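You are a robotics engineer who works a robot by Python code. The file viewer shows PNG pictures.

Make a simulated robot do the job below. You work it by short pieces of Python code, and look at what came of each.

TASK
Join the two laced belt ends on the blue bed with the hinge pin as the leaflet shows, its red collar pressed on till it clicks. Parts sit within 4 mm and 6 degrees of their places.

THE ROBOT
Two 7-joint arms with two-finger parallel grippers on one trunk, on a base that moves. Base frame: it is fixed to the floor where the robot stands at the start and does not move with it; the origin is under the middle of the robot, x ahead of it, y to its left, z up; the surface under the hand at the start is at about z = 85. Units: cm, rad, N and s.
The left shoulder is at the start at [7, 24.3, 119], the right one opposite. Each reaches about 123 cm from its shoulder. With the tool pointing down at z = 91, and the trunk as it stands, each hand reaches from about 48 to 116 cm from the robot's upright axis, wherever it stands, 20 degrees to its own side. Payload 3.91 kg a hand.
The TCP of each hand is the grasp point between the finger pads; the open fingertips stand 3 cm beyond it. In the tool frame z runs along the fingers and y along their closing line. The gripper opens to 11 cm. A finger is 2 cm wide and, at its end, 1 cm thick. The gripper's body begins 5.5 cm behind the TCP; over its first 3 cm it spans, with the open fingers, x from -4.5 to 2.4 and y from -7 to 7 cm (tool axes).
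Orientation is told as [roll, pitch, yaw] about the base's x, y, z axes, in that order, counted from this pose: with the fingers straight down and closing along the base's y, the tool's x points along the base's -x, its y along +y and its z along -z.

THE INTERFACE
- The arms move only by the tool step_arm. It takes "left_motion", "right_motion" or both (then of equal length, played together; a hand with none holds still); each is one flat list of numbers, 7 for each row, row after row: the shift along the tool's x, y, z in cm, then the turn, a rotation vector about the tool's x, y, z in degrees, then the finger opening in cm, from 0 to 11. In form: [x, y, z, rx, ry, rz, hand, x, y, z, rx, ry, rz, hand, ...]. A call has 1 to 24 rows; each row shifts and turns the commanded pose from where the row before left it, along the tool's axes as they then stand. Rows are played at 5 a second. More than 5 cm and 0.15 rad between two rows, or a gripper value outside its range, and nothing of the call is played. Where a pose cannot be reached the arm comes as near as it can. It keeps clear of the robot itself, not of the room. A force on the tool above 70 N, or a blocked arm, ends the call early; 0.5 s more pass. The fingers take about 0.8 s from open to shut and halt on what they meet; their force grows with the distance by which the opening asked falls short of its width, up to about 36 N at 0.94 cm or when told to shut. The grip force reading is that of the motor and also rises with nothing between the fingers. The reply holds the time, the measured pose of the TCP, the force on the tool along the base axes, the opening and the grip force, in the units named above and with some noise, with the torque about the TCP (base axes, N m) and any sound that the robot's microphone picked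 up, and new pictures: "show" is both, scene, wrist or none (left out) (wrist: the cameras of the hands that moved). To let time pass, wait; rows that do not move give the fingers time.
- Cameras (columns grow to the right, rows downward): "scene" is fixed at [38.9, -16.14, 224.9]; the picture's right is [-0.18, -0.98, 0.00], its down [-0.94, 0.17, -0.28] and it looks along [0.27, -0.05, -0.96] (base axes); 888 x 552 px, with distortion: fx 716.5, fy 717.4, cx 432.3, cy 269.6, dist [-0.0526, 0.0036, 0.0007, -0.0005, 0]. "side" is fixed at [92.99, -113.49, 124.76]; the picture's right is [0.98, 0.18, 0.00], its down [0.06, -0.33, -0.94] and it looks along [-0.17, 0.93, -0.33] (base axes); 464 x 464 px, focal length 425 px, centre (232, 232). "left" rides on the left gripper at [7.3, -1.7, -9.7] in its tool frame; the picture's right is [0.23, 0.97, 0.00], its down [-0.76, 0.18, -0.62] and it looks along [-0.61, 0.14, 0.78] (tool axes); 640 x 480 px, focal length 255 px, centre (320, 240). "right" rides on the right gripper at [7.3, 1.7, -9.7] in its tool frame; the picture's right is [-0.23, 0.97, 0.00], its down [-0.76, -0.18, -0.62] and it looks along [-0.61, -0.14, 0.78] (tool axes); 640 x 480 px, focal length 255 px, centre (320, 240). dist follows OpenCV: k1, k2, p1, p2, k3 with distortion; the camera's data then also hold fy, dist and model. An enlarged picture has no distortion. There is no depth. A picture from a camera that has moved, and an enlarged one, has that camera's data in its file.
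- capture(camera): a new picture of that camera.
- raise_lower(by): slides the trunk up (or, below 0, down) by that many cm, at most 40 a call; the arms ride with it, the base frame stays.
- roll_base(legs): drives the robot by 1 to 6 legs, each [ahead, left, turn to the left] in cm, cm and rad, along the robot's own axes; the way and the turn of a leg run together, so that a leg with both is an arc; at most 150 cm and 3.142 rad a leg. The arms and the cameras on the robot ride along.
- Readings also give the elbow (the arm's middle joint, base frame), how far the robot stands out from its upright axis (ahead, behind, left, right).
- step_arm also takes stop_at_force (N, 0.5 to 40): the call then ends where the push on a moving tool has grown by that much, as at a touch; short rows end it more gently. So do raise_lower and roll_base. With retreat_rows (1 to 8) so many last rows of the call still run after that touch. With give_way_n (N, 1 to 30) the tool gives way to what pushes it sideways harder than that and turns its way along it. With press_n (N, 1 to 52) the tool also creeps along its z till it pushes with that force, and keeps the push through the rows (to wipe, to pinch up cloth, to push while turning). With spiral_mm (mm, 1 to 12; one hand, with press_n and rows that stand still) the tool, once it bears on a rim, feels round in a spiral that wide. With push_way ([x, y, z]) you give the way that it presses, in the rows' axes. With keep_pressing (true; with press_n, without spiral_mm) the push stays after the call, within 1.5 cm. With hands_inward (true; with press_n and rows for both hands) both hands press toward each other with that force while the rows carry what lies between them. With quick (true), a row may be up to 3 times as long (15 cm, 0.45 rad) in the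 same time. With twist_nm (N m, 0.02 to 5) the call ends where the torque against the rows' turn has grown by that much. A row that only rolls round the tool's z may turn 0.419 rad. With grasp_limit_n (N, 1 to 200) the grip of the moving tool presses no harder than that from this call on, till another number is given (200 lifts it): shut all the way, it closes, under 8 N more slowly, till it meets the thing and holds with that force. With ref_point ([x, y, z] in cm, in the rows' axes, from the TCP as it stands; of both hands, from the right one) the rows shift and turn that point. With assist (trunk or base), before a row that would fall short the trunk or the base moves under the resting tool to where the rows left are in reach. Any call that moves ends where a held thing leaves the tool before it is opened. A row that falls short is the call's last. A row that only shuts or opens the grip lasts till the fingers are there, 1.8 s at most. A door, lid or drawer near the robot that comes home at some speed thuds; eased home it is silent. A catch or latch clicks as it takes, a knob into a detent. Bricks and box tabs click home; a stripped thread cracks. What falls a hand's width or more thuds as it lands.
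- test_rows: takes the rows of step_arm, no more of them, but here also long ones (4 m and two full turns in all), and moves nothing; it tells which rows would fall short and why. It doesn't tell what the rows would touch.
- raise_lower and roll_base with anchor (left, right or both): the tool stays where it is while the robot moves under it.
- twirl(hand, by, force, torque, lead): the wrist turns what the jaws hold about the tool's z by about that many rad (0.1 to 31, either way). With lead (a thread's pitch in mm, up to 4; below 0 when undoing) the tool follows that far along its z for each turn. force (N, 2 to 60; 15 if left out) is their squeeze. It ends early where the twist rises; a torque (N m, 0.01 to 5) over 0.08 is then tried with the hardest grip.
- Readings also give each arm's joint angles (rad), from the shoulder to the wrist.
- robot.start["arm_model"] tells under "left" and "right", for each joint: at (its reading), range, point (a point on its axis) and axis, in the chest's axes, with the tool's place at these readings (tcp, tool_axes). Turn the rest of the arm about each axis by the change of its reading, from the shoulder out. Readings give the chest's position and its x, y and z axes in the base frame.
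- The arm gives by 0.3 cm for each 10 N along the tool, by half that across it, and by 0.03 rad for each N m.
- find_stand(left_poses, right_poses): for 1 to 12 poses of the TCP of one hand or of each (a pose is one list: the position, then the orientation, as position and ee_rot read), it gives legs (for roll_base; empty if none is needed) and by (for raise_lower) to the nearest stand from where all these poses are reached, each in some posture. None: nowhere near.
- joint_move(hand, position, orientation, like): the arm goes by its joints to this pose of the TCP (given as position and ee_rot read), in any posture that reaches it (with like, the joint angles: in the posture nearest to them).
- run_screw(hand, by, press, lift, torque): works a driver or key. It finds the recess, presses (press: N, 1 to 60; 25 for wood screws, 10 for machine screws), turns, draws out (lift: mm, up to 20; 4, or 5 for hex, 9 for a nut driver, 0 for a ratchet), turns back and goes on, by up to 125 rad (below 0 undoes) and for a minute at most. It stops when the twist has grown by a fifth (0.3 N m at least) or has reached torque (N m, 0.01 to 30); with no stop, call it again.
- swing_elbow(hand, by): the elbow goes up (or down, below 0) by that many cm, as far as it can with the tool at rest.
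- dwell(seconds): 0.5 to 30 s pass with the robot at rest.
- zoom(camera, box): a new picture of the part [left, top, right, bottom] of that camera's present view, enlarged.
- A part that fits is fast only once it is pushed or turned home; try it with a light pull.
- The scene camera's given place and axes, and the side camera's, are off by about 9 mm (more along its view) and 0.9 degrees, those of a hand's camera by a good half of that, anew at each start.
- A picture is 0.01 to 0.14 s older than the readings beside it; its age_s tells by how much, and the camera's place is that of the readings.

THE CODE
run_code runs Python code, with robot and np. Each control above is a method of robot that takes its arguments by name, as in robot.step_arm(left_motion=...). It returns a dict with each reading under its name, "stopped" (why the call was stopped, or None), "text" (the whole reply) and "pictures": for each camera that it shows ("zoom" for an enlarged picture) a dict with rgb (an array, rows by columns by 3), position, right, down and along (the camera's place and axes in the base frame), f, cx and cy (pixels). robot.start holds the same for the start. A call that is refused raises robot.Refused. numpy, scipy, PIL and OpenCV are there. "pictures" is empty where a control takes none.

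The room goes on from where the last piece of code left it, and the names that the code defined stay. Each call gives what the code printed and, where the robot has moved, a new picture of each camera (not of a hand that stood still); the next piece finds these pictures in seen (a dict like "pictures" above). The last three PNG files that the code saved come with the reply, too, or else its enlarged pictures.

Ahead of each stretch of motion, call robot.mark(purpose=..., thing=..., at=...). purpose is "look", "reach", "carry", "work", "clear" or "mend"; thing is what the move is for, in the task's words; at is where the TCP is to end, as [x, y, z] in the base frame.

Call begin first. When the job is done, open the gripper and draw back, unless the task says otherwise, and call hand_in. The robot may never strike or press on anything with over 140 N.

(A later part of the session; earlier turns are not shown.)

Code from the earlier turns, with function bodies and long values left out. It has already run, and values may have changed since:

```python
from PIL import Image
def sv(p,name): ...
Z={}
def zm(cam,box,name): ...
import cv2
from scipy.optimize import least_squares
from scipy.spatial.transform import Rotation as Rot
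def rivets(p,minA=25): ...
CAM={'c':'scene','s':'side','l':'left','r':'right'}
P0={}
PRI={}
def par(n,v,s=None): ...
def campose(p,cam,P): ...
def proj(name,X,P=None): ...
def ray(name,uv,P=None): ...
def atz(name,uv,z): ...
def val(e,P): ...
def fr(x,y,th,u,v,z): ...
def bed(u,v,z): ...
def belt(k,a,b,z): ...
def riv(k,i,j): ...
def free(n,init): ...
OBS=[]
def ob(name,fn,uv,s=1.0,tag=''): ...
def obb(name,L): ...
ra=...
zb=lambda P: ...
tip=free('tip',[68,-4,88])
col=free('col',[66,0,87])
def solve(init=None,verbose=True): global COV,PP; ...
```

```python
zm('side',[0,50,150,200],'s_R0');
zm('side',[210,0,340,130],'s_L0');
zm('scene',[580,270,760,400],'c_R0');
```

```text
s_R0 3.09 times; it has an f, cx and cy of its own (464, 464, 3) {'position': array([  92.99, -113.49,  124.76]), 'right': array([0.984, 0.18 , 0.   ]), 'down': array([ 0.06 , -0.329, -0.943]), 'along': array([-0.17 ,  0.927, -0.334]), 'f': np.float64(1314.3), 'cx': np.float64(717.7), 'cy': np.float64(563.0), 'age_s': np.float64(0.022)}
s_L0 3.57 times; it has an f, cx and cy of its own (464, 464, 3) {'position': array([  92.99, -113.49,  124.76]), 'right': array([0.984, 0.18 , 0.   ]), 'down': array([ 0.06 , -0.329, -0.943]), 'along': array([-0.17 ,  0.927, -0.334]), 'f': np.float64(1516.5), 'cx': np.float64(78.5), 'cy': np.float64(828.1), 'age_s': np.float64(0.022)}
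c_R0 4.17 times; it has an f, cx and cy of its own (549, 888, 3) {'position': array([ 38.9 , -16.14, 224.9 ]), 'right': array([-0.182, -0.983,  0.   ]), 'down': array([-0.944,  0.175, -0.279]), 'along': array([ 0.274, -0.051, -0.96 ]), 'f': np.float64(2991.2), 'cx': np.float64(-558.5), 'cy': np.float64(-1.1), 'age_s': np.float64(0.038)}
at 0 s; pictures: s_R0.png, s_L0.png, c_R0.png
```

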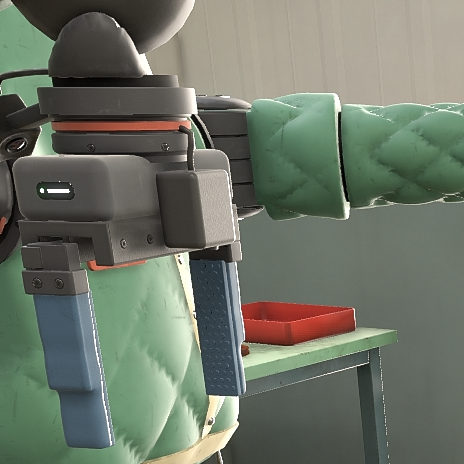

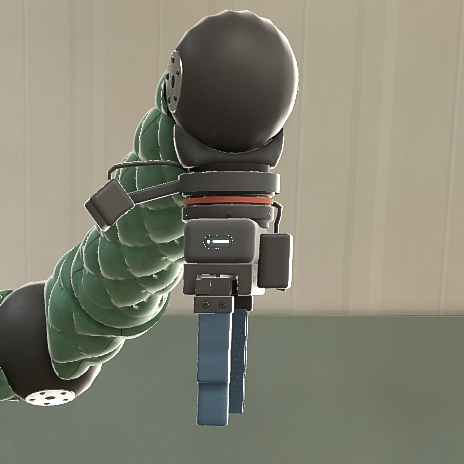

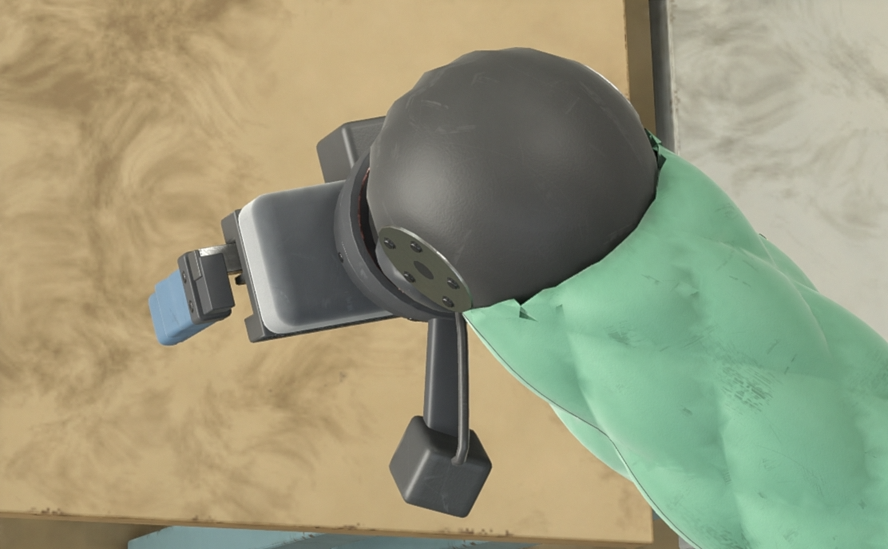

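```python
zm('side',[5,120,90,205],'s_R0f');
zm('side',[235,50,310,125],'s_L0f');
zm('scene',[220,150,360,245],'c_L0');
```

```text
s_R0f 5.46 times; it has an f, cx and cy of its own (464, 464, 3) {'position': array([  92.99, -113.49,  124.76]), 'right': array([0.984, 0.18 , 0.   ]), 'down': array([ 0.06 , -0.329, -0.943]), 'along': array([-0.17 ,  0.927, -0.334]), 'f': np.float64(2319.3), 'cx': np.float64(1239.2), 'cy': np.float64(611.4), 'age_s': np.float64(0.022)}
s_L0f 6.19 times; it has an f, cx and cy of its own (464, 464, 3) {'position': array([  92.99, -113.49,  124.76]), 'right': array([0.984, 0.18 , 0.   ]), 'down': array([ 0.06 , -0.329, -0.943]), 'along': array([-0.17 ,  0.927, -0.334]), 'f': np.float64(2628.6), 'cx': np.float64(-18.6), 'cy': np.float64(1126.0), 'age_s': np.float64(0.022)}
c_L0 5.75 times; it has an f, cx and cy of its own (549, 888, 3) {'position': array([ 38.9 , -16.14, 224.9 ]), 'right': array([-0.182, -0.983,  0.   ]), 'down': array([-0.944,  0.175, -0.279]), 'along': array([ 0.274, -0.051, -0.96 ]), 'f': np.float64(4117.5), 'cx': np.float64(1265.3), 'cy': np.float64(690.8), 'age_s': np.float64(0.038)}
at 0 s; pictures: s_R0f.png, s_L0f.png, c_L0.png
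```

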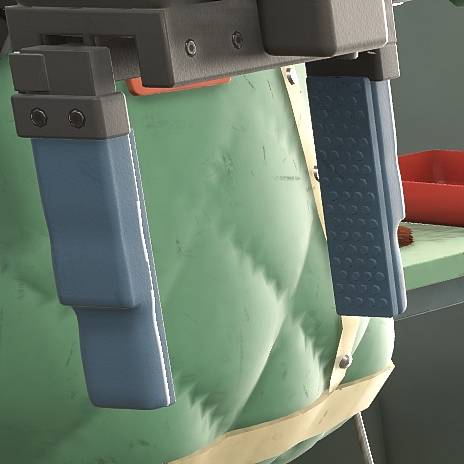

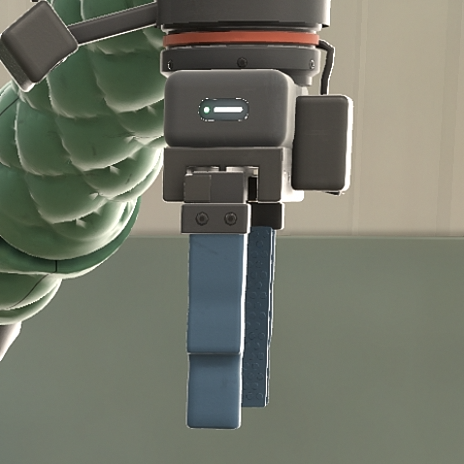

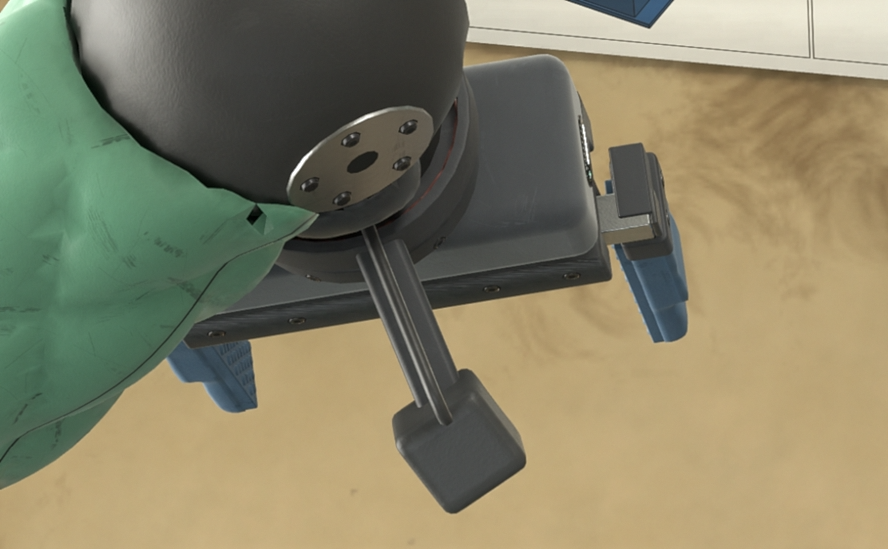

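```python
R0=np.diag([-1.,1,-1])
def Rof(rpy): return Rot.from_euler('xyz',rpy).as_matrix()@R0
def rpy_of(R): return Rot.from_matrix(R@R0.T).as_euler('xyz')
def pose(r,h): return np.array(r[h+'_position'],float),Rof(r[h+'_ee_rot'])
S0=robot.start
def toolpt(r,h,q):
    t,R=pose(r,h); return t+R@np.array(q,float)
def zq(cam,box,name):
    r=robot.zoom(camera=cam,box=[float(b) for b in box]); p=r['pictures']['zoom']; Z[name]=p; return p
def overlay(name,pts=(),lines=(),scale=1,col=(0,255,0)):
    im=Z[name]['rgb'].copy()
    if scale!=1: im=cv2.resize(im,None,fx=scale,fy=scale,interpolation=cv2.INTER_CUBIC)
    f=lambda X: tuple(np.round((proj(name,X)*scale-.5)*16).astype(int).tolist())
    for X in pts: cv2.circle(im,f(X),32,col,-1,cv2.LINE_AA,4)
    for a,b in lines: cv2.line(im,f(a),f(b),col,1,cv2.LINE_AA,4)
    return im
zq('left',[150,150,270,240],'l_f1');zq('left',[360,190,480,280],'l_f2');zq('right',[160,180,280,270],'r_f1');zq('right',[385,135,505,225],'r_f2')
tips=lambda r,h,w:[toolpt(r,h,[sx,sy*w/2,3]) for sx in(1,-1) for sy in(1,-1)]
ims=[overlay(n,tips(S0,CAM[n[0]],11)) for n in['l_f1','l_f2','r_f1','r_f2']]
Image.fromarray(np.vstack([np.hstack(ims[:2]),np.hstack(ims[2:])])).save('a.png')
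Image.fromarray(np.hstack([overlay('s_R0f',tips(S0,'right',11)),overlay('s_L0f',tips(S0,'left',11))])).save('b.png')
Image.fromarray(np.vstack([overlay('c_L0',tips(S0,'left',11)),overlay('c_R0',tips(S0,'right',11))])).save('c.png')
for h in('left','right'):
    p=S0['pictures'][h]; t,R=pose(S0,h)
    print(h,R.T@(np.array(p['position'])-t),R.T@np.array(p['right']),R.T@np.array(p['down']),R.T@np.array(p['along']),p['f'])
print(S0['left_position'],S0['left_ee_rot'])
```

```text
left [ 7.15  -1.681 -9.801] [0.228 0.974 0.002] [-0.761  0.179 -0.623] [-0.607  0.141  0.782] 255.3
right [ 7.141  1.582 -9.63 ] [-0.229  0.973  0.   ] [-0.762 -0.179 -0.622] [-0.606 -0.143  0.783] 255.3
[81.11, -0.39, 119.46] [0.003, 0.002, 0.0]
at 0 s; pictures: a.png, b.png, c.png
```

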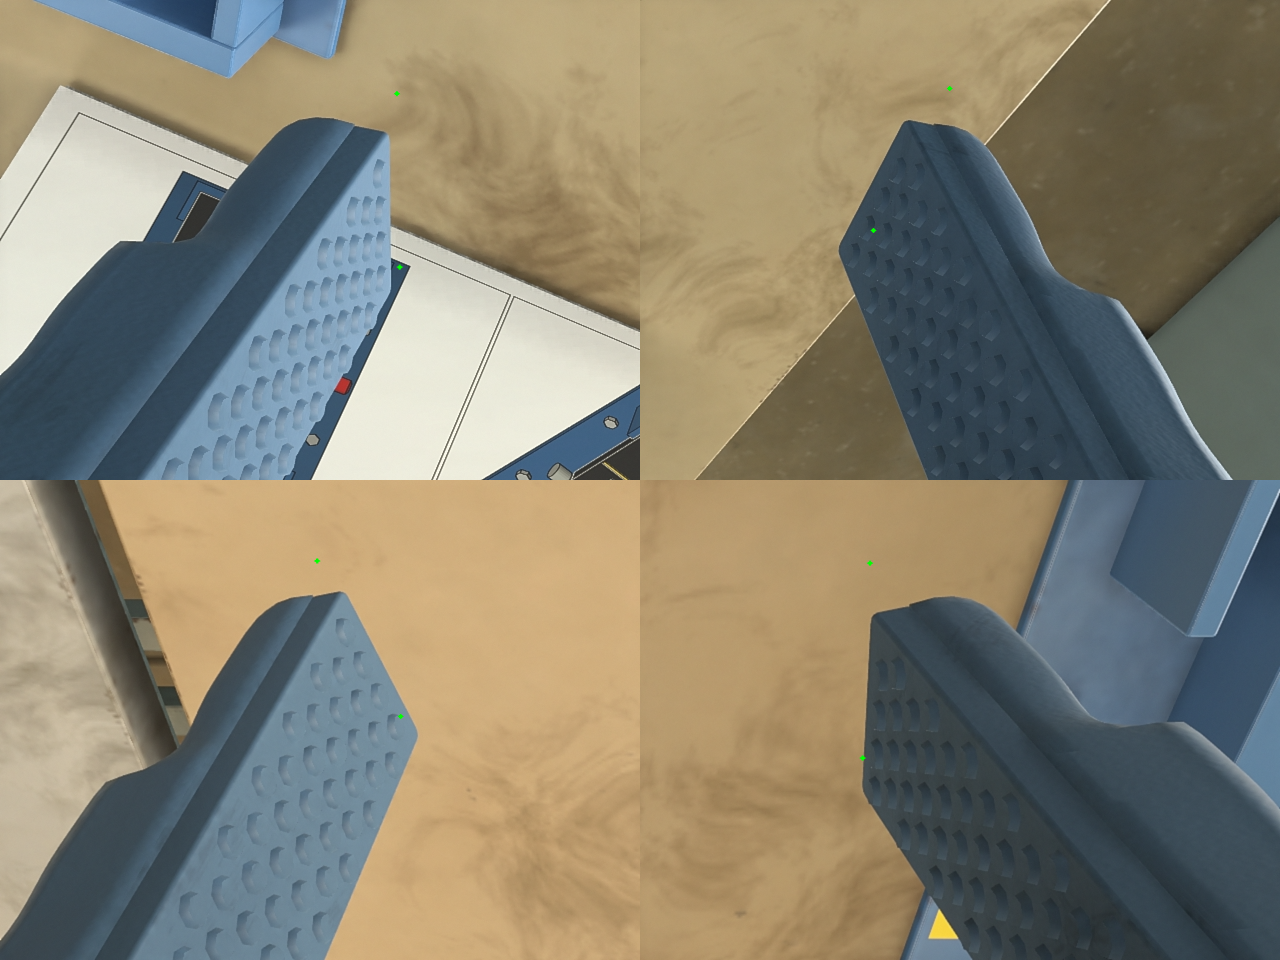

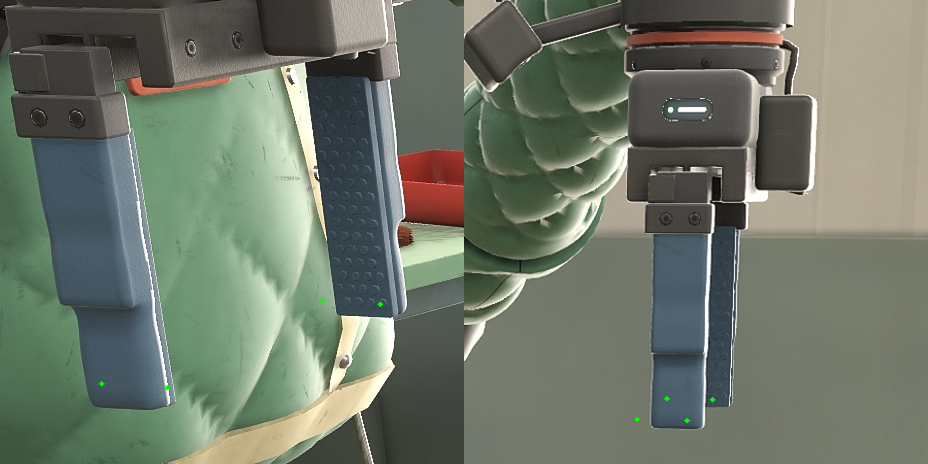

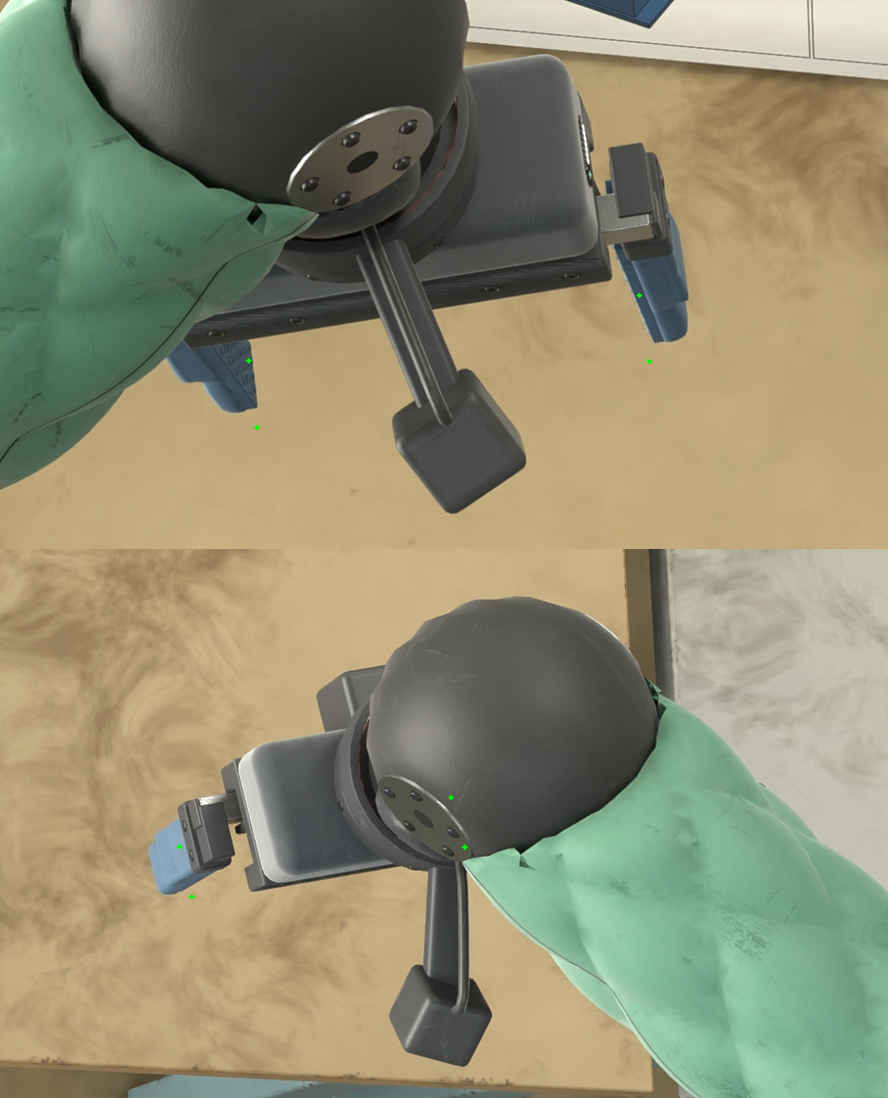

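```python
for i in range(2):
    r=robot.capture(camera='left'); print(r['text']); print({k:v for k,v in r['pictures']['left'].items() if k!='rgb'})
def orth(M):
    U,_,Vt=np.linalg.svd(M); return U@Vt
def mount(s):
    t=np.array([7.3,1.7*s,-9.7]); 
    a=np.array([-0.6065,-0.142*s,0.7825]); a/=np.linalg.norm(a); rr=np.array([-0.228*s,0.9737,0]); d=np.cross(a,rr)
    return t,orth(np.array([rr,d,a]).T)
MNT={'left':mount(-1),'right':mount(1)}
print(MNT)
def tool_from_pic(p,h):
    Rc=orth(np.array([p['right'],p['down'],p['along']],float).T); tm,Rm=MNT[h]
    R=Rc@Rm.T; return np.array(p['position'])-R@tm,R
T0={h:tool_from_pic(S0['pictures'][h],h) for h in('left','right')}
for h in T0: print(h,T0[h][0],rpy_of(T0[h][1]))
par('fw',1.0,0.06); par('fo',5.5,0.04); par('fz',3.0,0.06)
def ftip(T,sx,sy,w=None): return lambda P: T[0]+T[1]@np.array([sx*P['fw'],sy*(P['fo']+(0 if w is None else (w-11)/2)),P['fz']])
ob('l_f1',ftip(T0['left'],1,-1),(390,132),2,'f');ob('l_f1',ftip(T0['left'],-1,-1),(391.5,296),2,'f')
ob('l_f2',ftip(T0['left'],1,1),(905-640,119),2,'f');ob('l_f2',ftip(T0['left'],-1,1),(837.5-640,249),2,'f')
ob('r_f1',ftip(T0['right'],1,-1),(345,590.5-480),2,'f');ob('r_f1',ftip(T0['right'],-1,-1),(419,735-480),2,'f')
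ob('r_f2',ftip(T0['right'],1,1),(872-640,614-480),2,'f');ob('r_f2',ftip(T0['right'],-1,1),(862-640,792-480),2,'f')
ob('s_R0f',ftip(T0['right'],1,1),(337,315.5),2.5,'f');ob('s_R0f',ftip(T0['right'],-1,1),(392,318),2.5,'f');ob('s_R0f',ftip(T0['right'],-1,-1),(176,403),2.5,'f')
ob('s_L0f',ftip(T0['left'],-1,1),(265.5,407),2.5,'f')
ob('c_L0',ftip(T0['left'],1,1),(257.5,407.5),2.5,'f');ob('c_L0',ftip(T0['left'],1,-1),(654,343),2.5,'f')
# fix the belt frame's gauge: front edge 1.0 from the frame's origin
d=PP['a0']-1.0
I=dict(PP)
for k in 'AB': I[k+'x']+=d*np.cos(I[k+'th']); I[k+'y']+=d*np.sin(I[k+'th'])
for n in('a0','a1','ar1','ar2'): I[n]-=d
par('a0',1.0,0.001)
solve(I)
```

```text
taken
{'position': array([ 73.98,  -2.1 , 129.27]), 'right': array([-0.228,  0.974,  0.002]), 'down': array([0.763, 0.177, 0.622]), 'along': array([ 0.605,  0.143, -0.783]), 'f': 255.3, 'cx': 320.0, 'cy': 240.0, 'age_s': 0.034}
taken
{'position': array([ 73.98,  -2.1 , 129.27]), 'right': array([-0.228,  0.974,  0.002]), 'down': array([0.763, 0.177, 0.622]), 'along': array([ 0.605,  0.143, -0.783]), 'f': 255.3, 'cx': 320.0, 'cy': 240.0, 'age_s': 0.034}
{'left': (array([ 7.3, -1.7, -9.7]), array([[ 0.228, -0.762, -0.606],
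       [ 0.974,  0.178,  0.142],
       [ 0.   , -0.623,  0.782]])), 'right': (array([ 7.3,  1.7, -9.7]), array([[-0.228, -0.762, -0.606],
       [ 0.974, -0.178, -0.142],
       [-0.   , -0.623,  0.782]]))}
left [ 81.266  -0.387 119.562] [ 0.002  0.001 -0.   ]
right [ 51.653 -53.327 112.256] [ 0.002  0.001 -0.002]
rms 0.6703548683934464
  out s_bedF Lo,-Wo,hw [1.434 3.378]
scene_t0=-0.382(0.214), scene_r0=-0.016(0.002), scene_t1=0.570(0.245), scene_r1=0.001(0.002), scene_t2=-1.059(0.140), scene_r2=-0.010(0.001), side_t0=-0.073(0.146), side_r0=-0.001(0.001), side_t1=-0.390(0.105), side_r1=-0.010(0.001), side_t2=-0.675(0.147), side_r2=-0.010(0.001), left_t0=0.200(0.029), left_r0=-0.005(0.002), left_t1=-0.242(0.046), left_r1=-0.005(0.002), left_t2=-0.817(0.082), left_r2=0.005(0.001), right_t0=-0.329(0.027), right_r0=-0.016(0.003), right_t1=0.118(0.056), right_r1=0.008(0.001), right_t2=0.350(0.080), right_r2=-0.011(0.002), bx=75.680(0.055), by=-25.456(0.039), bth=-0.221(0.001), Lp=16.449(0.028), Wp=12.488(0.024), hp=85.616(0.090), g=1.253(0.015), Wb=7.483(0.019), hb=88.962(0.087), Lo=16.098(0.027), Wi=10.122(0.020), Wo=10.776(0.016), hw=89.780(0.084), Lc=11.077(0.020), ub=7.014(0.022), vb=11.015(0.021), hbo=86.109(0.092), Ax=105.132(0.095), Ay=-34.716(0.056), Ath=-1.792(0.001), Bx=100.291(0.103), By=-56.215(0.068), Bth=-1.793(0.002), zt=89.466(0.096), th=1.058(0.043), a0=1.000(0.001), a1=15.025(0.034), Wh=9.968(0.021), ar1=2.212(0.026), ar2=3.814(0.026), b0=-9.004(0.025), pit=3.997(0.007), dzr=0.159(0.026), tip0=82.882(0.062), tip1=-7.731(0.045), tip2=87.703(0.098), col0=80.043(0.061), col1=-0.513(0.050), col2=86.810(0.103), fw=0.975(0.010), fo=5.547(0.024), fz=3.008(0.059)
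at 0 s; pictures: none, as the robot has not moved
```

```python
def Rz(a): return Rot.from_euler('z',a).as_matrix()
def B2W(u,v,z): return fr(PP['bx'],PP['by'],PP['bth'],u,v,z)
def W2B(X): 
    d=Rz(-PP['bth'])@(np.asarray(X,float)-[PP['bx'],PP['by'],0]); return d
def K2W(k,a,b,z): return fr(PP[k+'x'],PP[k+'y'],PP[k+'th'],a,b,z)
def W2K(k,X): return Rz(-PP[k+'th'])@(np.asarray(X,float)-[PP[k+'x'],PP[k+'y'],0])
def tri(L):
    A=np.zeros((3,3));b=np.zeros(3);rs=[ray(n,uv) for n,uv in L]
    for t,d in rs: M=np.eye(3)-np.outer(d,d);A+=M;b+=M@t
    X=np.linalg.solve(A,b); return X,[round(float(np.linalg.norm(np.cross(X-t,d))),3) for t,d in rs]
X,e=tri([('c_A',(237,499)),('l_A',(335,173.5))]); print('bore A0',W2K('A',X),e)
X,e=tri([('c_A',(245.5,307)),('l_A',(343,300.5))]); print('bore A2',W2K('A',X),e)
print('A',W2B(K2W('A',0,0,0)),'B',W2B(K2W('B',0,0,0)))
print('tip',W2B(tip(PP)),'col',W2B(col(PP)))
X,e=tri([('c_pinH',(411,473.5)),('s_pinH',(121,189))]); print('head',X,W2B(X),e)
print('inner wall',W2B(atz('c_bedF',(182,73.5),PP['hw'])),W2B(atz('c_bedF',(757,100.5),PP['hw'])),W2B(atz('c_bedN',(127,432),PP['hw'])),W2B(atz('c_bedN',(735,461),PP['hw'])))
zq('scene',[0,0,888,552],'c_full0'); zq('side',[0,0,464,464],'s_full0'); sv(Z['c_full0'],'a.png')
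zq('scene',[205,10,445,175],'c_leaf')
print('leaf bottom right',W2B(atz('c_leaf',(788,529),85.1)),'rear',W2B(atz('c_leaf',(815,263),85.1)))
X,e=tri([('c_leaf',(812,92)),('s_full0',(430,136))]); print('leaf top right',W2B(X),e)
print('table edge',W2B(atz('c_full0',(440,386),85.1)),'robot',W2B([0,0,0]))
for z in(100,110,120,130): print('chest front',atz('c_full0',(400,509),z))
```

```text
bore A0 [-0.075 -9.947 89.116] [0.005, 0.005]
bore A2 [-0.025 -1.895 88.929] [0.016, 0.016]
A [30.766 -2.565  0.   ] B [ 30.766 -24.602   0.   ]
tip [ 3.133 18.874 87.703] col [-1.223 25.292 86.81 ]
head [60.777 -2.774 87.516] [-19.521  18.855  87.516] [0.022, 0.022]
inner wall [15.107 10.067 89.78 ] [ 15.087 -10.14   89.78 ] [-15.114  10.07   89.78 ] [-15.11  -10.114  89.78 ]
leaf bottom right [21.531  4.437 85.1  ] rear [40.772  3.572 85.1  ]
leaf top right [ 36.115   3.834 115.165] [1.785, 1.785]
table edge [-24.889  -0.16   85.1  ] robot [-79.424   8.212   0.   ]
chest front [ 30.523  -9.204 100.   ]
chest front [ 31.129  -9.713 110.   ]
chest front [ 31.735 -10.223 120.   ]
chest front [ 32.341 -10.732 130.   ]
at 0 s; pictures: a.png
```

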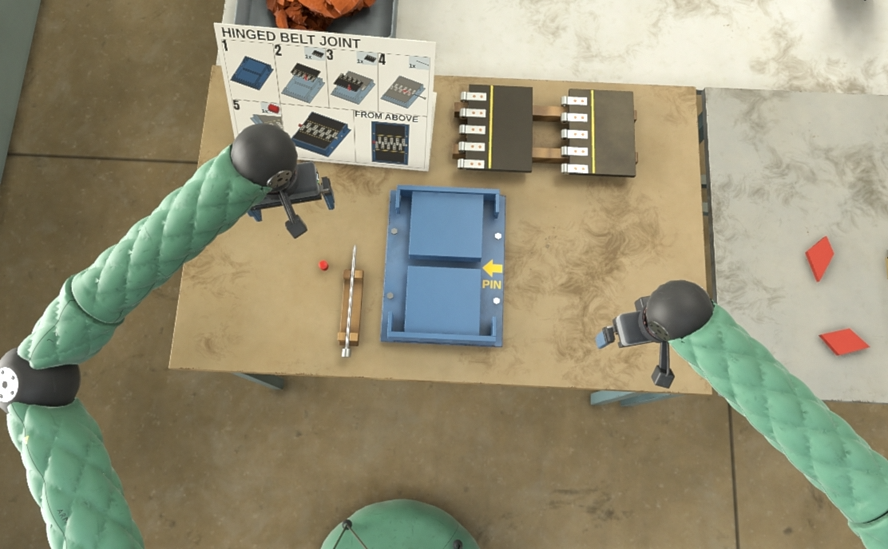

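```python
beta=PP['bth']
def Rdown(psi): return Rz(psi)@R0
U=Rz(beta)@[1,0,0]; V=Rz(beta)@[0,1,0]; ZZ=np.array([0,0,1.])
def P6(t,R): return [float(x) for x in list(t)+list(rpy_of(R))]
AG=6.6
al=np.radians(30)
def Rxz(x,z): return np.array([x,np.cross(z,x),z]).T
Rpress=Rxz(-V*np.sin(al)+ZZ*np.cos(al),-V*np.cos(al)-ZZ*np.sin(al))
def Rpick(psi):
    h=Rz(psi)@[-1,0,0]
    return Rxz(h*np.cos(al)-ZZ*np.sin(al),-ZZ*np.cos(al)-h*np.sin(al))
Lp_=[(K2W('B',AG,11,90.5),Rdown(beta)),(B2W(AG,11,91),Rdown(beta+np.pi/2)),(K2W('A',AG,-11,90.5),Rdown(beta)),(B2W(-AG,11,91),Rdown(beta-np.pi/2)),(B2W(-2.5,25.3,88.3),Rpick(beta)),(B2W(0,14,90.6),Rpress)]
Rp_=[(K2W('B',AG,-11,90.5),Rdown(beta)),(B2W(AG,-11,91),Rdown(beta+np.pi/2)),(K2W('A',AG,11,90.5),Rdown(beta)),(B2W(-AG,-11,91),Rdown(beta-np.pi/2)),(B2W(-19.8,18.86,88.8),Rdown(beta)),(B2W(0,-34,90.7),Rdown(beta+np.pi/2)),(B2W(0,-11,90.7),Rdown(beta+np.pi/2))]
r=robot.find_stand(left_poses=[P6(*p) for p in Lp_],right_poses=[P6(*p) for p in Rp_]); print(r)
r=robot.find_stand(left_poses=[P6(*p) for p in Lp_[:4]],right_poses=[P6(*p) for p in Rp_[:4]]); print(r)
zq('side',[0,100,200,400],'s_body'); sv(Z['s_body'],'a.png')
```

```text
{'stopped': None, 'text': 'legs: [[52.5, -30.0, 0.0], [0.0, 0.0, -0.262]]\nby: 30.0', 'legs': [[52.5, -30.0, 0.0], [0.0, 0.0, -0.262]], 'by': 30.0, 'pictures': {}}
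{'stopped': None, 'text': 'legs: [[30.0, -37.5, 0.0]]\nby: 10.0', 'legs': [[30.0, -37.5, 0.0]], 'by': 10.0, 'pictures': {}}
at 0 s; pictures: scene, side, a.png
```

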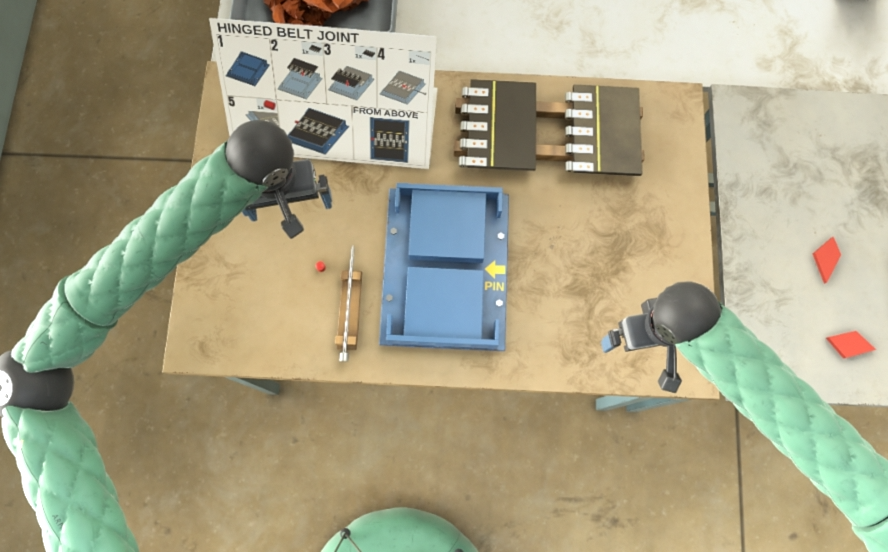

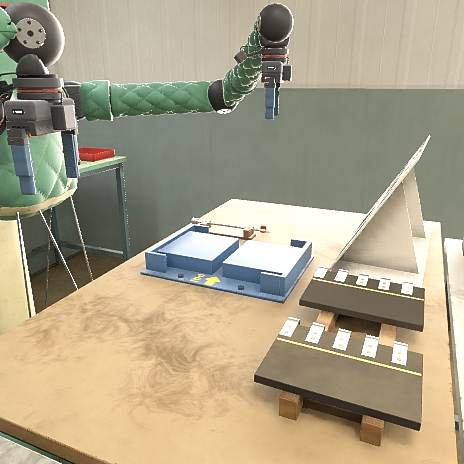

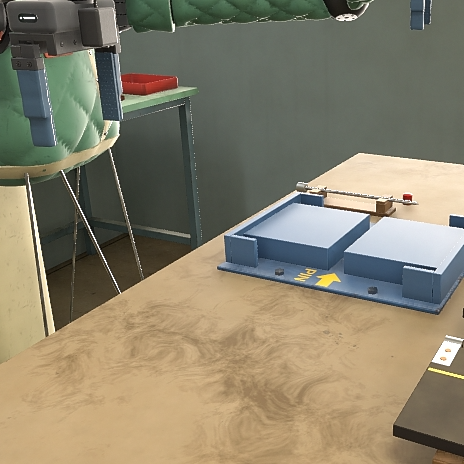

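```python
a=zq('side',[0,160,150,340],'s_body')['rgb']; b=zq('side',[0,0,150,180],'s_body2')['rgb']
Image.fromarray(np.hstack([a,b])).resize((1392,696),Image.LANCZOS).save('a.png')
sv(zq('scene',[280,420,520,552],'c_body'),'b.png')
print({k:Z['s_body'][k] for k in('f','cx','cy')})
```

```text
{'f': 1095.2, 'cx': 598.0, 'cy': 185.6}
at 0 s; pictures: a.png, b.png
```

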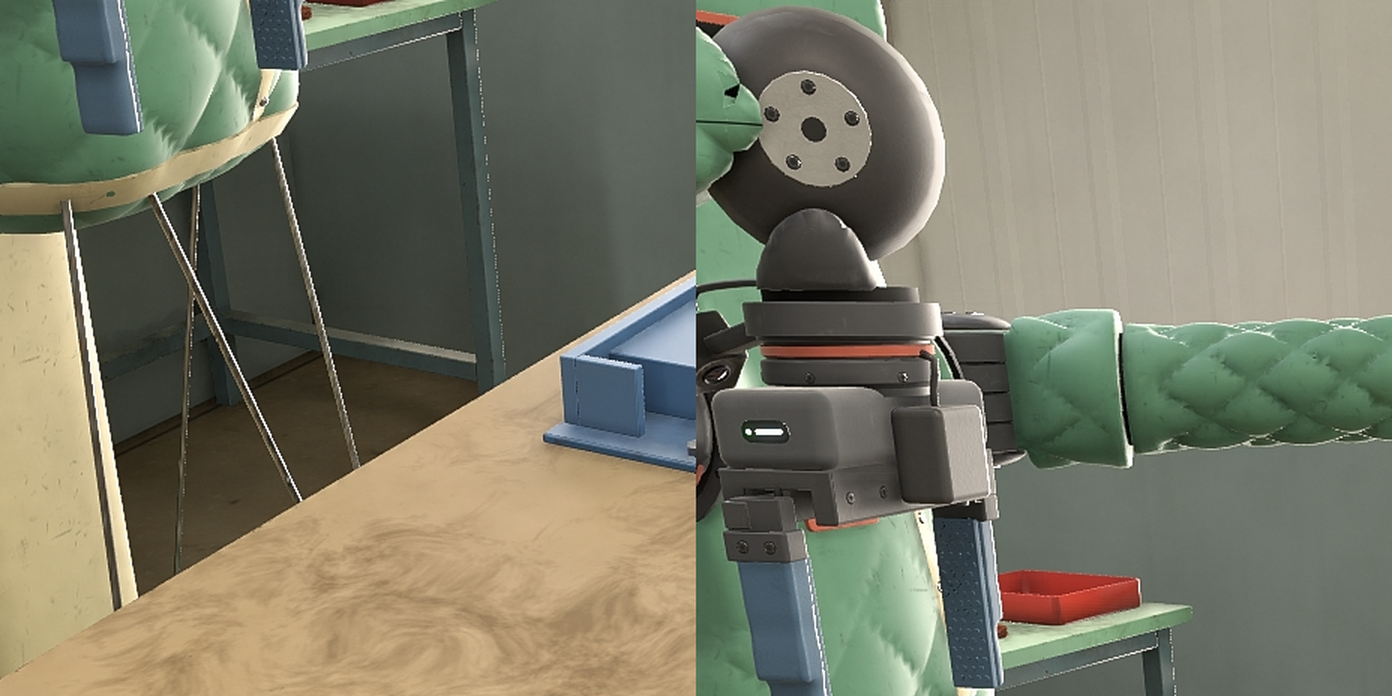

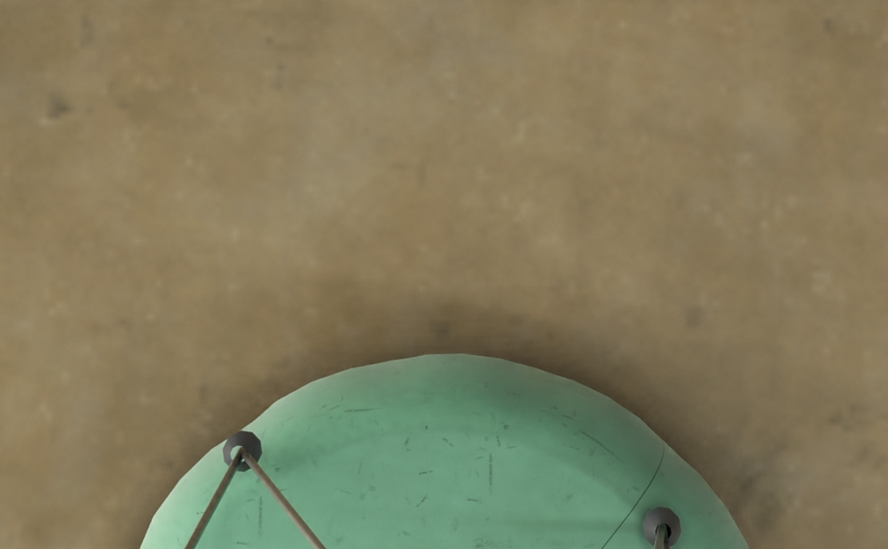

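```python
def rows_of(start,poses):
    t,R=start; out=[]
    for t2,R2,w in poses:
        out+=list(R.T@(t2-t))+list(np.degrees(Rot.from_matrix(R.T@R2).as_rotvec()))+[w]; t,R=t2,R2
    return [float(x) for x in out]
def virt(stand,poses,dz=0):
    o=B2W(stand[0],stand[1],0); Q=Rz(-(beta+stand[2]))
    return [(Q@(t-o)-[0,0,dz],Q@R,w) for t,R,w in poses]
def pair(cu,cv,z,phi,leftfar,half=11,w=5.5):
    # centre of the hold in bed frame; phi = hands' yaw relative to the bed; far hand is along the hands' forward direction
    c=B2W(cu,cv,z); d=Rz(beta+phi)@[1,0,0]; R=Rdown(beta+phi)
    f,n=(c+half*d,R,w),(c-half*d,R,w)
    return (f,n) if leftfar else (n,f)
h2=np.pi/2
seq1=[pair(30.77,-31.2,100,0,1,13),pair(30.77,-31.2,90.5,0,1,13),pair(30.77,-31.2,96,0,1),pair(19,-15,97,h2/2,1),pair(6.6,0,96,h2,1),pair(6.6,0,91,h2,1),pair(6.6,0,97,h2,1,13),pair(18,-5,98,0,1,13)]
def pair2(cu,cv,z,axis,phi,half=11,w=5.5):
    c=B2W(cu,cv,z); d=Rz(beta+axis)@[1,0,0]; R=Rdown(beta+phi)
    return ((c+half*d,R,w),(c-half*d,R,w))
seq=seq1[:-1]+[pair2(18,-6,98,1.5*h2,h2/2,13),pair(30.77,-9.2,97,0,0,13),pair(30.77,-9.2,90.5,0,0,13),pair(30.77,-9.2,96,0,0),pair(12,-4,97,-h2/2,0),pair(-6.6,0,96,-h2,0),pair(-6.6,0,91,-h2,0)]
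for stand in[(-55,-20,0),(-55,-14,0),(-56,-24,0.22),(-58,-20,0)]:
    L=virt(stand,[s[0] for s in seq]); Rr=virt(stand,[s[1] for s in seq])
    try:
        r=robot.test_rows(left_motion=rows_of(T0['left'],L),right_motion=rows_of(T0['right'],Rr)); print(stand,r['text'])
    except robot.Refused as e: print('ref',e)
print(r.keys())
```

```text
(-55, -20, 0) right hand would fall short: row 13, 14 (row 13: joint 6, 7 at its end (1 is at the shoulder); short by 6.5 cm and 0.209 rad; another posture of the arm reaches the last pose; with assist the robot looks for a place from which the rows are in reach)
(-55, -14, 0) right hand would fall short: row 13, 14 (row 13: joint 6, 7 at its end (1 is at the shoulder); short by 5.6 cm and 0.175 rad; another posture of the arm reaches the last pose; with assist the robot looks for a place from which the rows are in reach)
(-56, -24, 0.22) right hand would fall short: row 13, 14 (row 13: joint 6, 7 at its end (1 is at the shoulder); short by 8.2 cm and 0.262 rad; another posture of the arm reaches the last pose; with assist the robot looks for a place from which the rows are in reach)
(-58, -20, 0) every row is in reach
dict_keys(['stopped', 'text', 'every row is in reach', 'pictures'])
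at 0 s; pictures: scene, side
```

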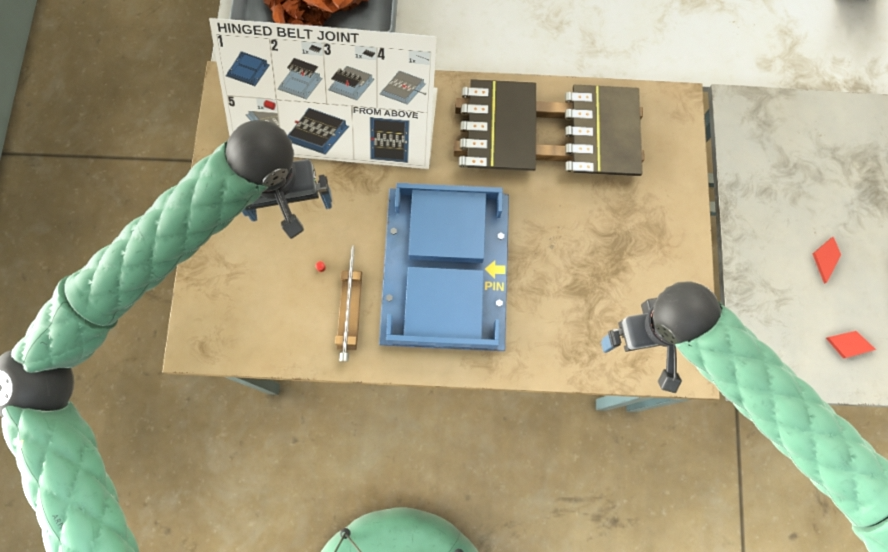

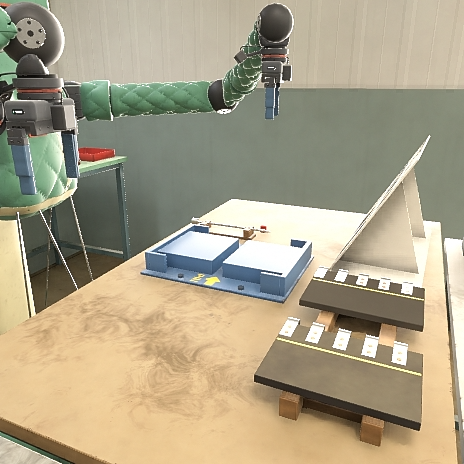

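```python
def duo(cu,cv,z,ax,half=11,w=5.5):
    # ax: direction (bed frame) from the right hand to the left hand; both cameras outside
    c=B2W(cu,cv,z); d=Rz(beta+ax)@[1,0,0]
    return (c+half*d,Rdown(beta+ax-np.pi),w),(c-half*d,Rdown(beta+ax),w)
def trial(stand,dz=0,extra=True):
    s0=duo(28,-28,108,0,14); s0=((s0[0][0],Rdown(beta-h2),5.5),s0[1])
    seq=[s0,duo(30.77,-31.2,97,0,13),duo(30.77,-31.2,90.5,0,13),duo(30.77,-31.2,96,0),duo(19,-15,96,h2/2),duo(6.6,0,91,h2),duo(18,-5,97,1.5*h2,13),duo(30.77,-9.2,90.5,2*h2,13),duo(30.77,-9.2,96,2*h2),duo(12,-4,96,1.5*h2),duo(-6.6,0,91,h2)]
    if extra:
        seq+=[((B2W(-5,40,105),Rpick(beta-h2/2),4),(B2W(-19.8,18.86,88.8),Rdown(beta),4)),
          ((B2W(-5,27,95),Rpick(beta),4),(B2W(0,-34,90.7),Rdown(beta+h2),4)),
          ((B2W(-2.5,25.3,88.3),Rpick(beta),4),(B2W(0,-11,90.7),Rdown(beta+h2),4)),
          ((B2W(0,14,90.6),Rpress,4),(B2W(0,-11,90.7),Rdown(beta+h2),4))]
    L=virt(stand,[s[0] for s in seq],dz); Rr=virt(stand,[s[1] for s in seq],dz)
    try:
        r=robot.test_rows(left_motion=rows_of(T0['left'],L),right_motion=rows_of(T0['right'],Rr)); print(stand,dz,r['text'])
    except robot.Refused as e: print('ref',e)
for stand in[(-56,-20,0),(-58,-14,0),(-60,-14,0),(-58,-8,0),(-62,-10,0),(-58,-20,0.22)]: trial(stand)
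```

```text
(-56, -20, 0) 0 every row is in reach
(-58, -14, 0) 0 every row is in reach
(-60, -14, 0) 0 left hand would fall short: row 2, 3 (row 2: the arm is stretched; short by 2.5 cm and 0.332 rad; another posture of the arm reaches the last pose; with assist the robot looks for a place from which the rows are in reach)
(-58, -8, 0) 0 left hand would fall short: row 2, 3, 4, 13 (row 2: the arm is stretched; short by 5.3 cm and 0.716 rad; another posture of the arm reaches the last pose; with assist the robot looks for a place from which the rows are in reach)
(-62, -10, 0) 0 left hand would fall short: row 1, 2, 3, 4 (row 1: the arm is stretched; short by 1.9 cm and 0.087 rad; another posture of the arm reaches the last pose; with assist the robot looks for a place from which the rows are in reach)
(-58, -20, 0.22) 0 left hand would fall short: row 2, 3, 4, 8, 9 (row 2: joint 2 at its end (1 is at the shoulder); short by 9.5 cm and 1.274 rad; another posture of the arm reaches the last pose; with assist the robot looks for a place from which the rows are in reach)
at 0 s; pictures: scene, side
```

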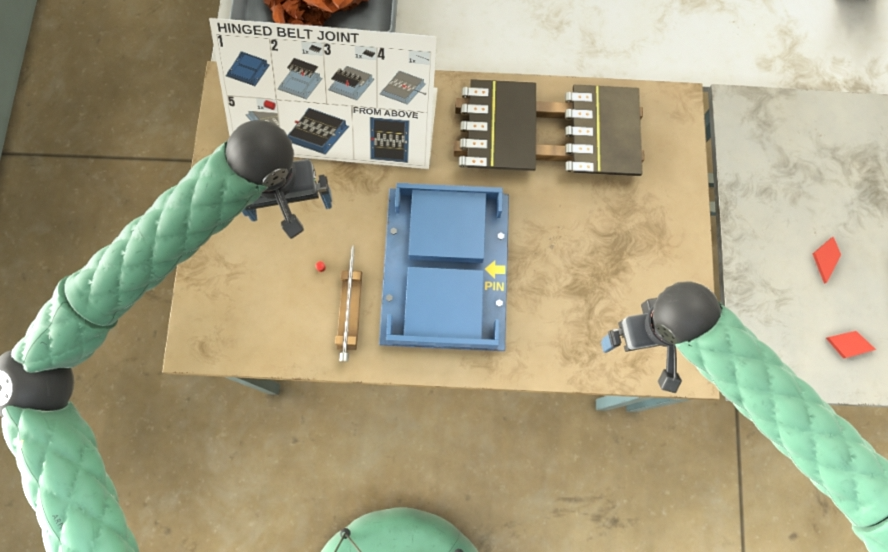

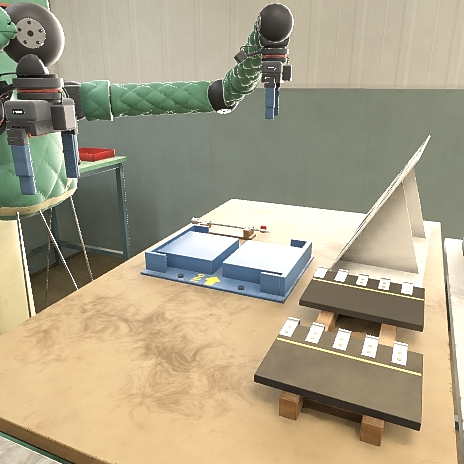

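```python
for stand in[(-55,-18,0),(-53,-18,0),(-57,-18,0),(-55,-21,0),(-55,-15,0),(-55,-18,0.05),(-55,-18,-0.05)]: trial(stand)
```

```text
(-55, -18, 0) 0 every row is in reach
(-53, -18, 0) 0 left hand would fall short: row 13, 14 (row 13: joint 4 at its end (1 is at the shoulder); short by 1.5 cm and 0.07 rad; another posture of the arm reaches the last pose; with assist the robot looks for a place from which the rows are in reach)
(-57, -18, 0) 0 every row is in reach
(-55, -21, 0) 0 every row is in reach
(-55, -15, 0) 0 left hand would fall short: row 13, 14 (row 13: joint 4 at its end (1 is at the shoulder); short by 1.5 cm and 0.07 rad; another posture of the arm reaches the last pose; with assist the robot looks for a place from which the rows are in reach)
(-55, -18, 0.05) 0 every row is in reach
(-55, -18, -0.05) 0 every row is in reach
at 0 s; pictures: scene, side
```

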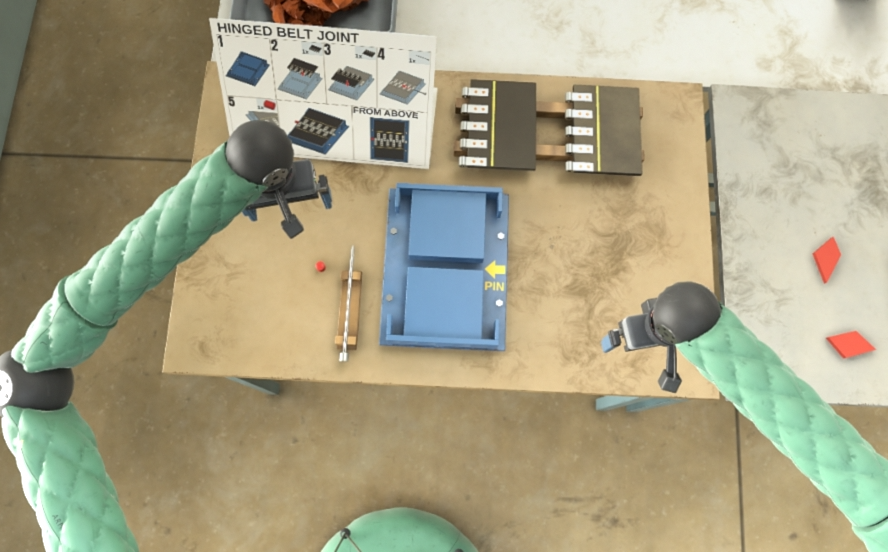

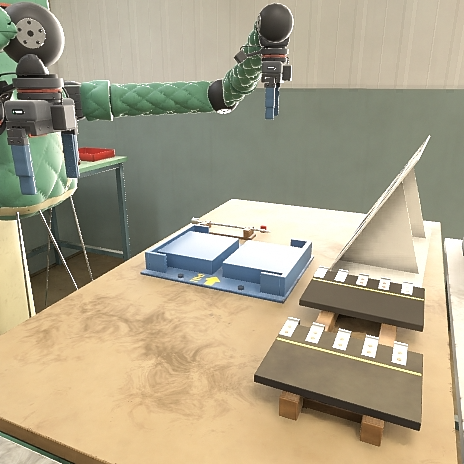

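```python
tg=B2W(-56.5,-20,0)[:2]; th=beta
Vm=np.array([[np.sin(th),-(1-np.cos(th))],[1-np.cos(th),np.sin(th)]])/th
a,l=np.linalg.solve(Vm,tg); print(tg,a,l)
robot.mark(purpose='reach',thing='first laced belt end',at=[float(x) for x in K2W('B',AG,11,90.5)])
r=robot.roll_base(legs=[[float(a),float(l),float(th)]]); print(r['text']); LAST=r
print(W2B(r['robot x, y, heading']))
def now(h):
    return tool_from_pic(robot.capture(camera=h)['pictures'][h],h)
for h in('left','right'):
    t,R=now(h); print(h,t,rpy_of(R),W2B(t))
```

```text
[ 16.167 -32.558] 19.70603613773672 -30.634999589365847
time_s: 2.7
left_position: [94.78, -51.65, 119.59]
left_ee_rot: [0.001, 0.001, -0.229]
left_wrist_force: [-0.2, 0.0, -0.1]
left_moment: [0.0, 0.0, -0.01]
left_width: 11.0
left_gripper_force: 0.1
left_joint angles: [1.578, 0.386, -1.194, 1.55, 1.564, -1.946, 1.162]
left_elbow: [82.1, -6.04, 120.9]
right_position: [53.59, -96.31, 112.41]
right_ee_rot: [0.0, 0.001, -0.234]
right_wrist_force: [0.1, 0.0, 0.4]
right_moment: [0.02, 0.01, -0.03]
right_width: 11.0
right_gripper_force: 0.1
right_joint angles: [0.305, 1.826, -0.169, 2.21, 1.847, -1.536, 0.576]
right_elbow: [4.74, -109.12, 132.48]
trunk travel left (down, up): [-63.5, 30.5]
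robot x, y, heading: [15.71, -32.88, -0.23]
stands out: [87.2, 27.0, 50.4, 86.4]
chest position: [16.55, -33.48, 119.0]
chest axes: [[0.9733, -0.2295, -0.0075], [0.2296, 0.9733, 0.0024], [0.0068, -0.0041, 1.0]]
[-56.875 -20.414  -0.23 ]
left [ 94.562 -51.607 119.677] [-0.     0.    -0.231] [ 24.164 -21.366 119.677]
right [ 53.734 -96.426 112.491] [-0.     0.001 -0.234] [ -5.823 -74.057 112.491]
at 3 s; pictures: scene, right, left, side
```

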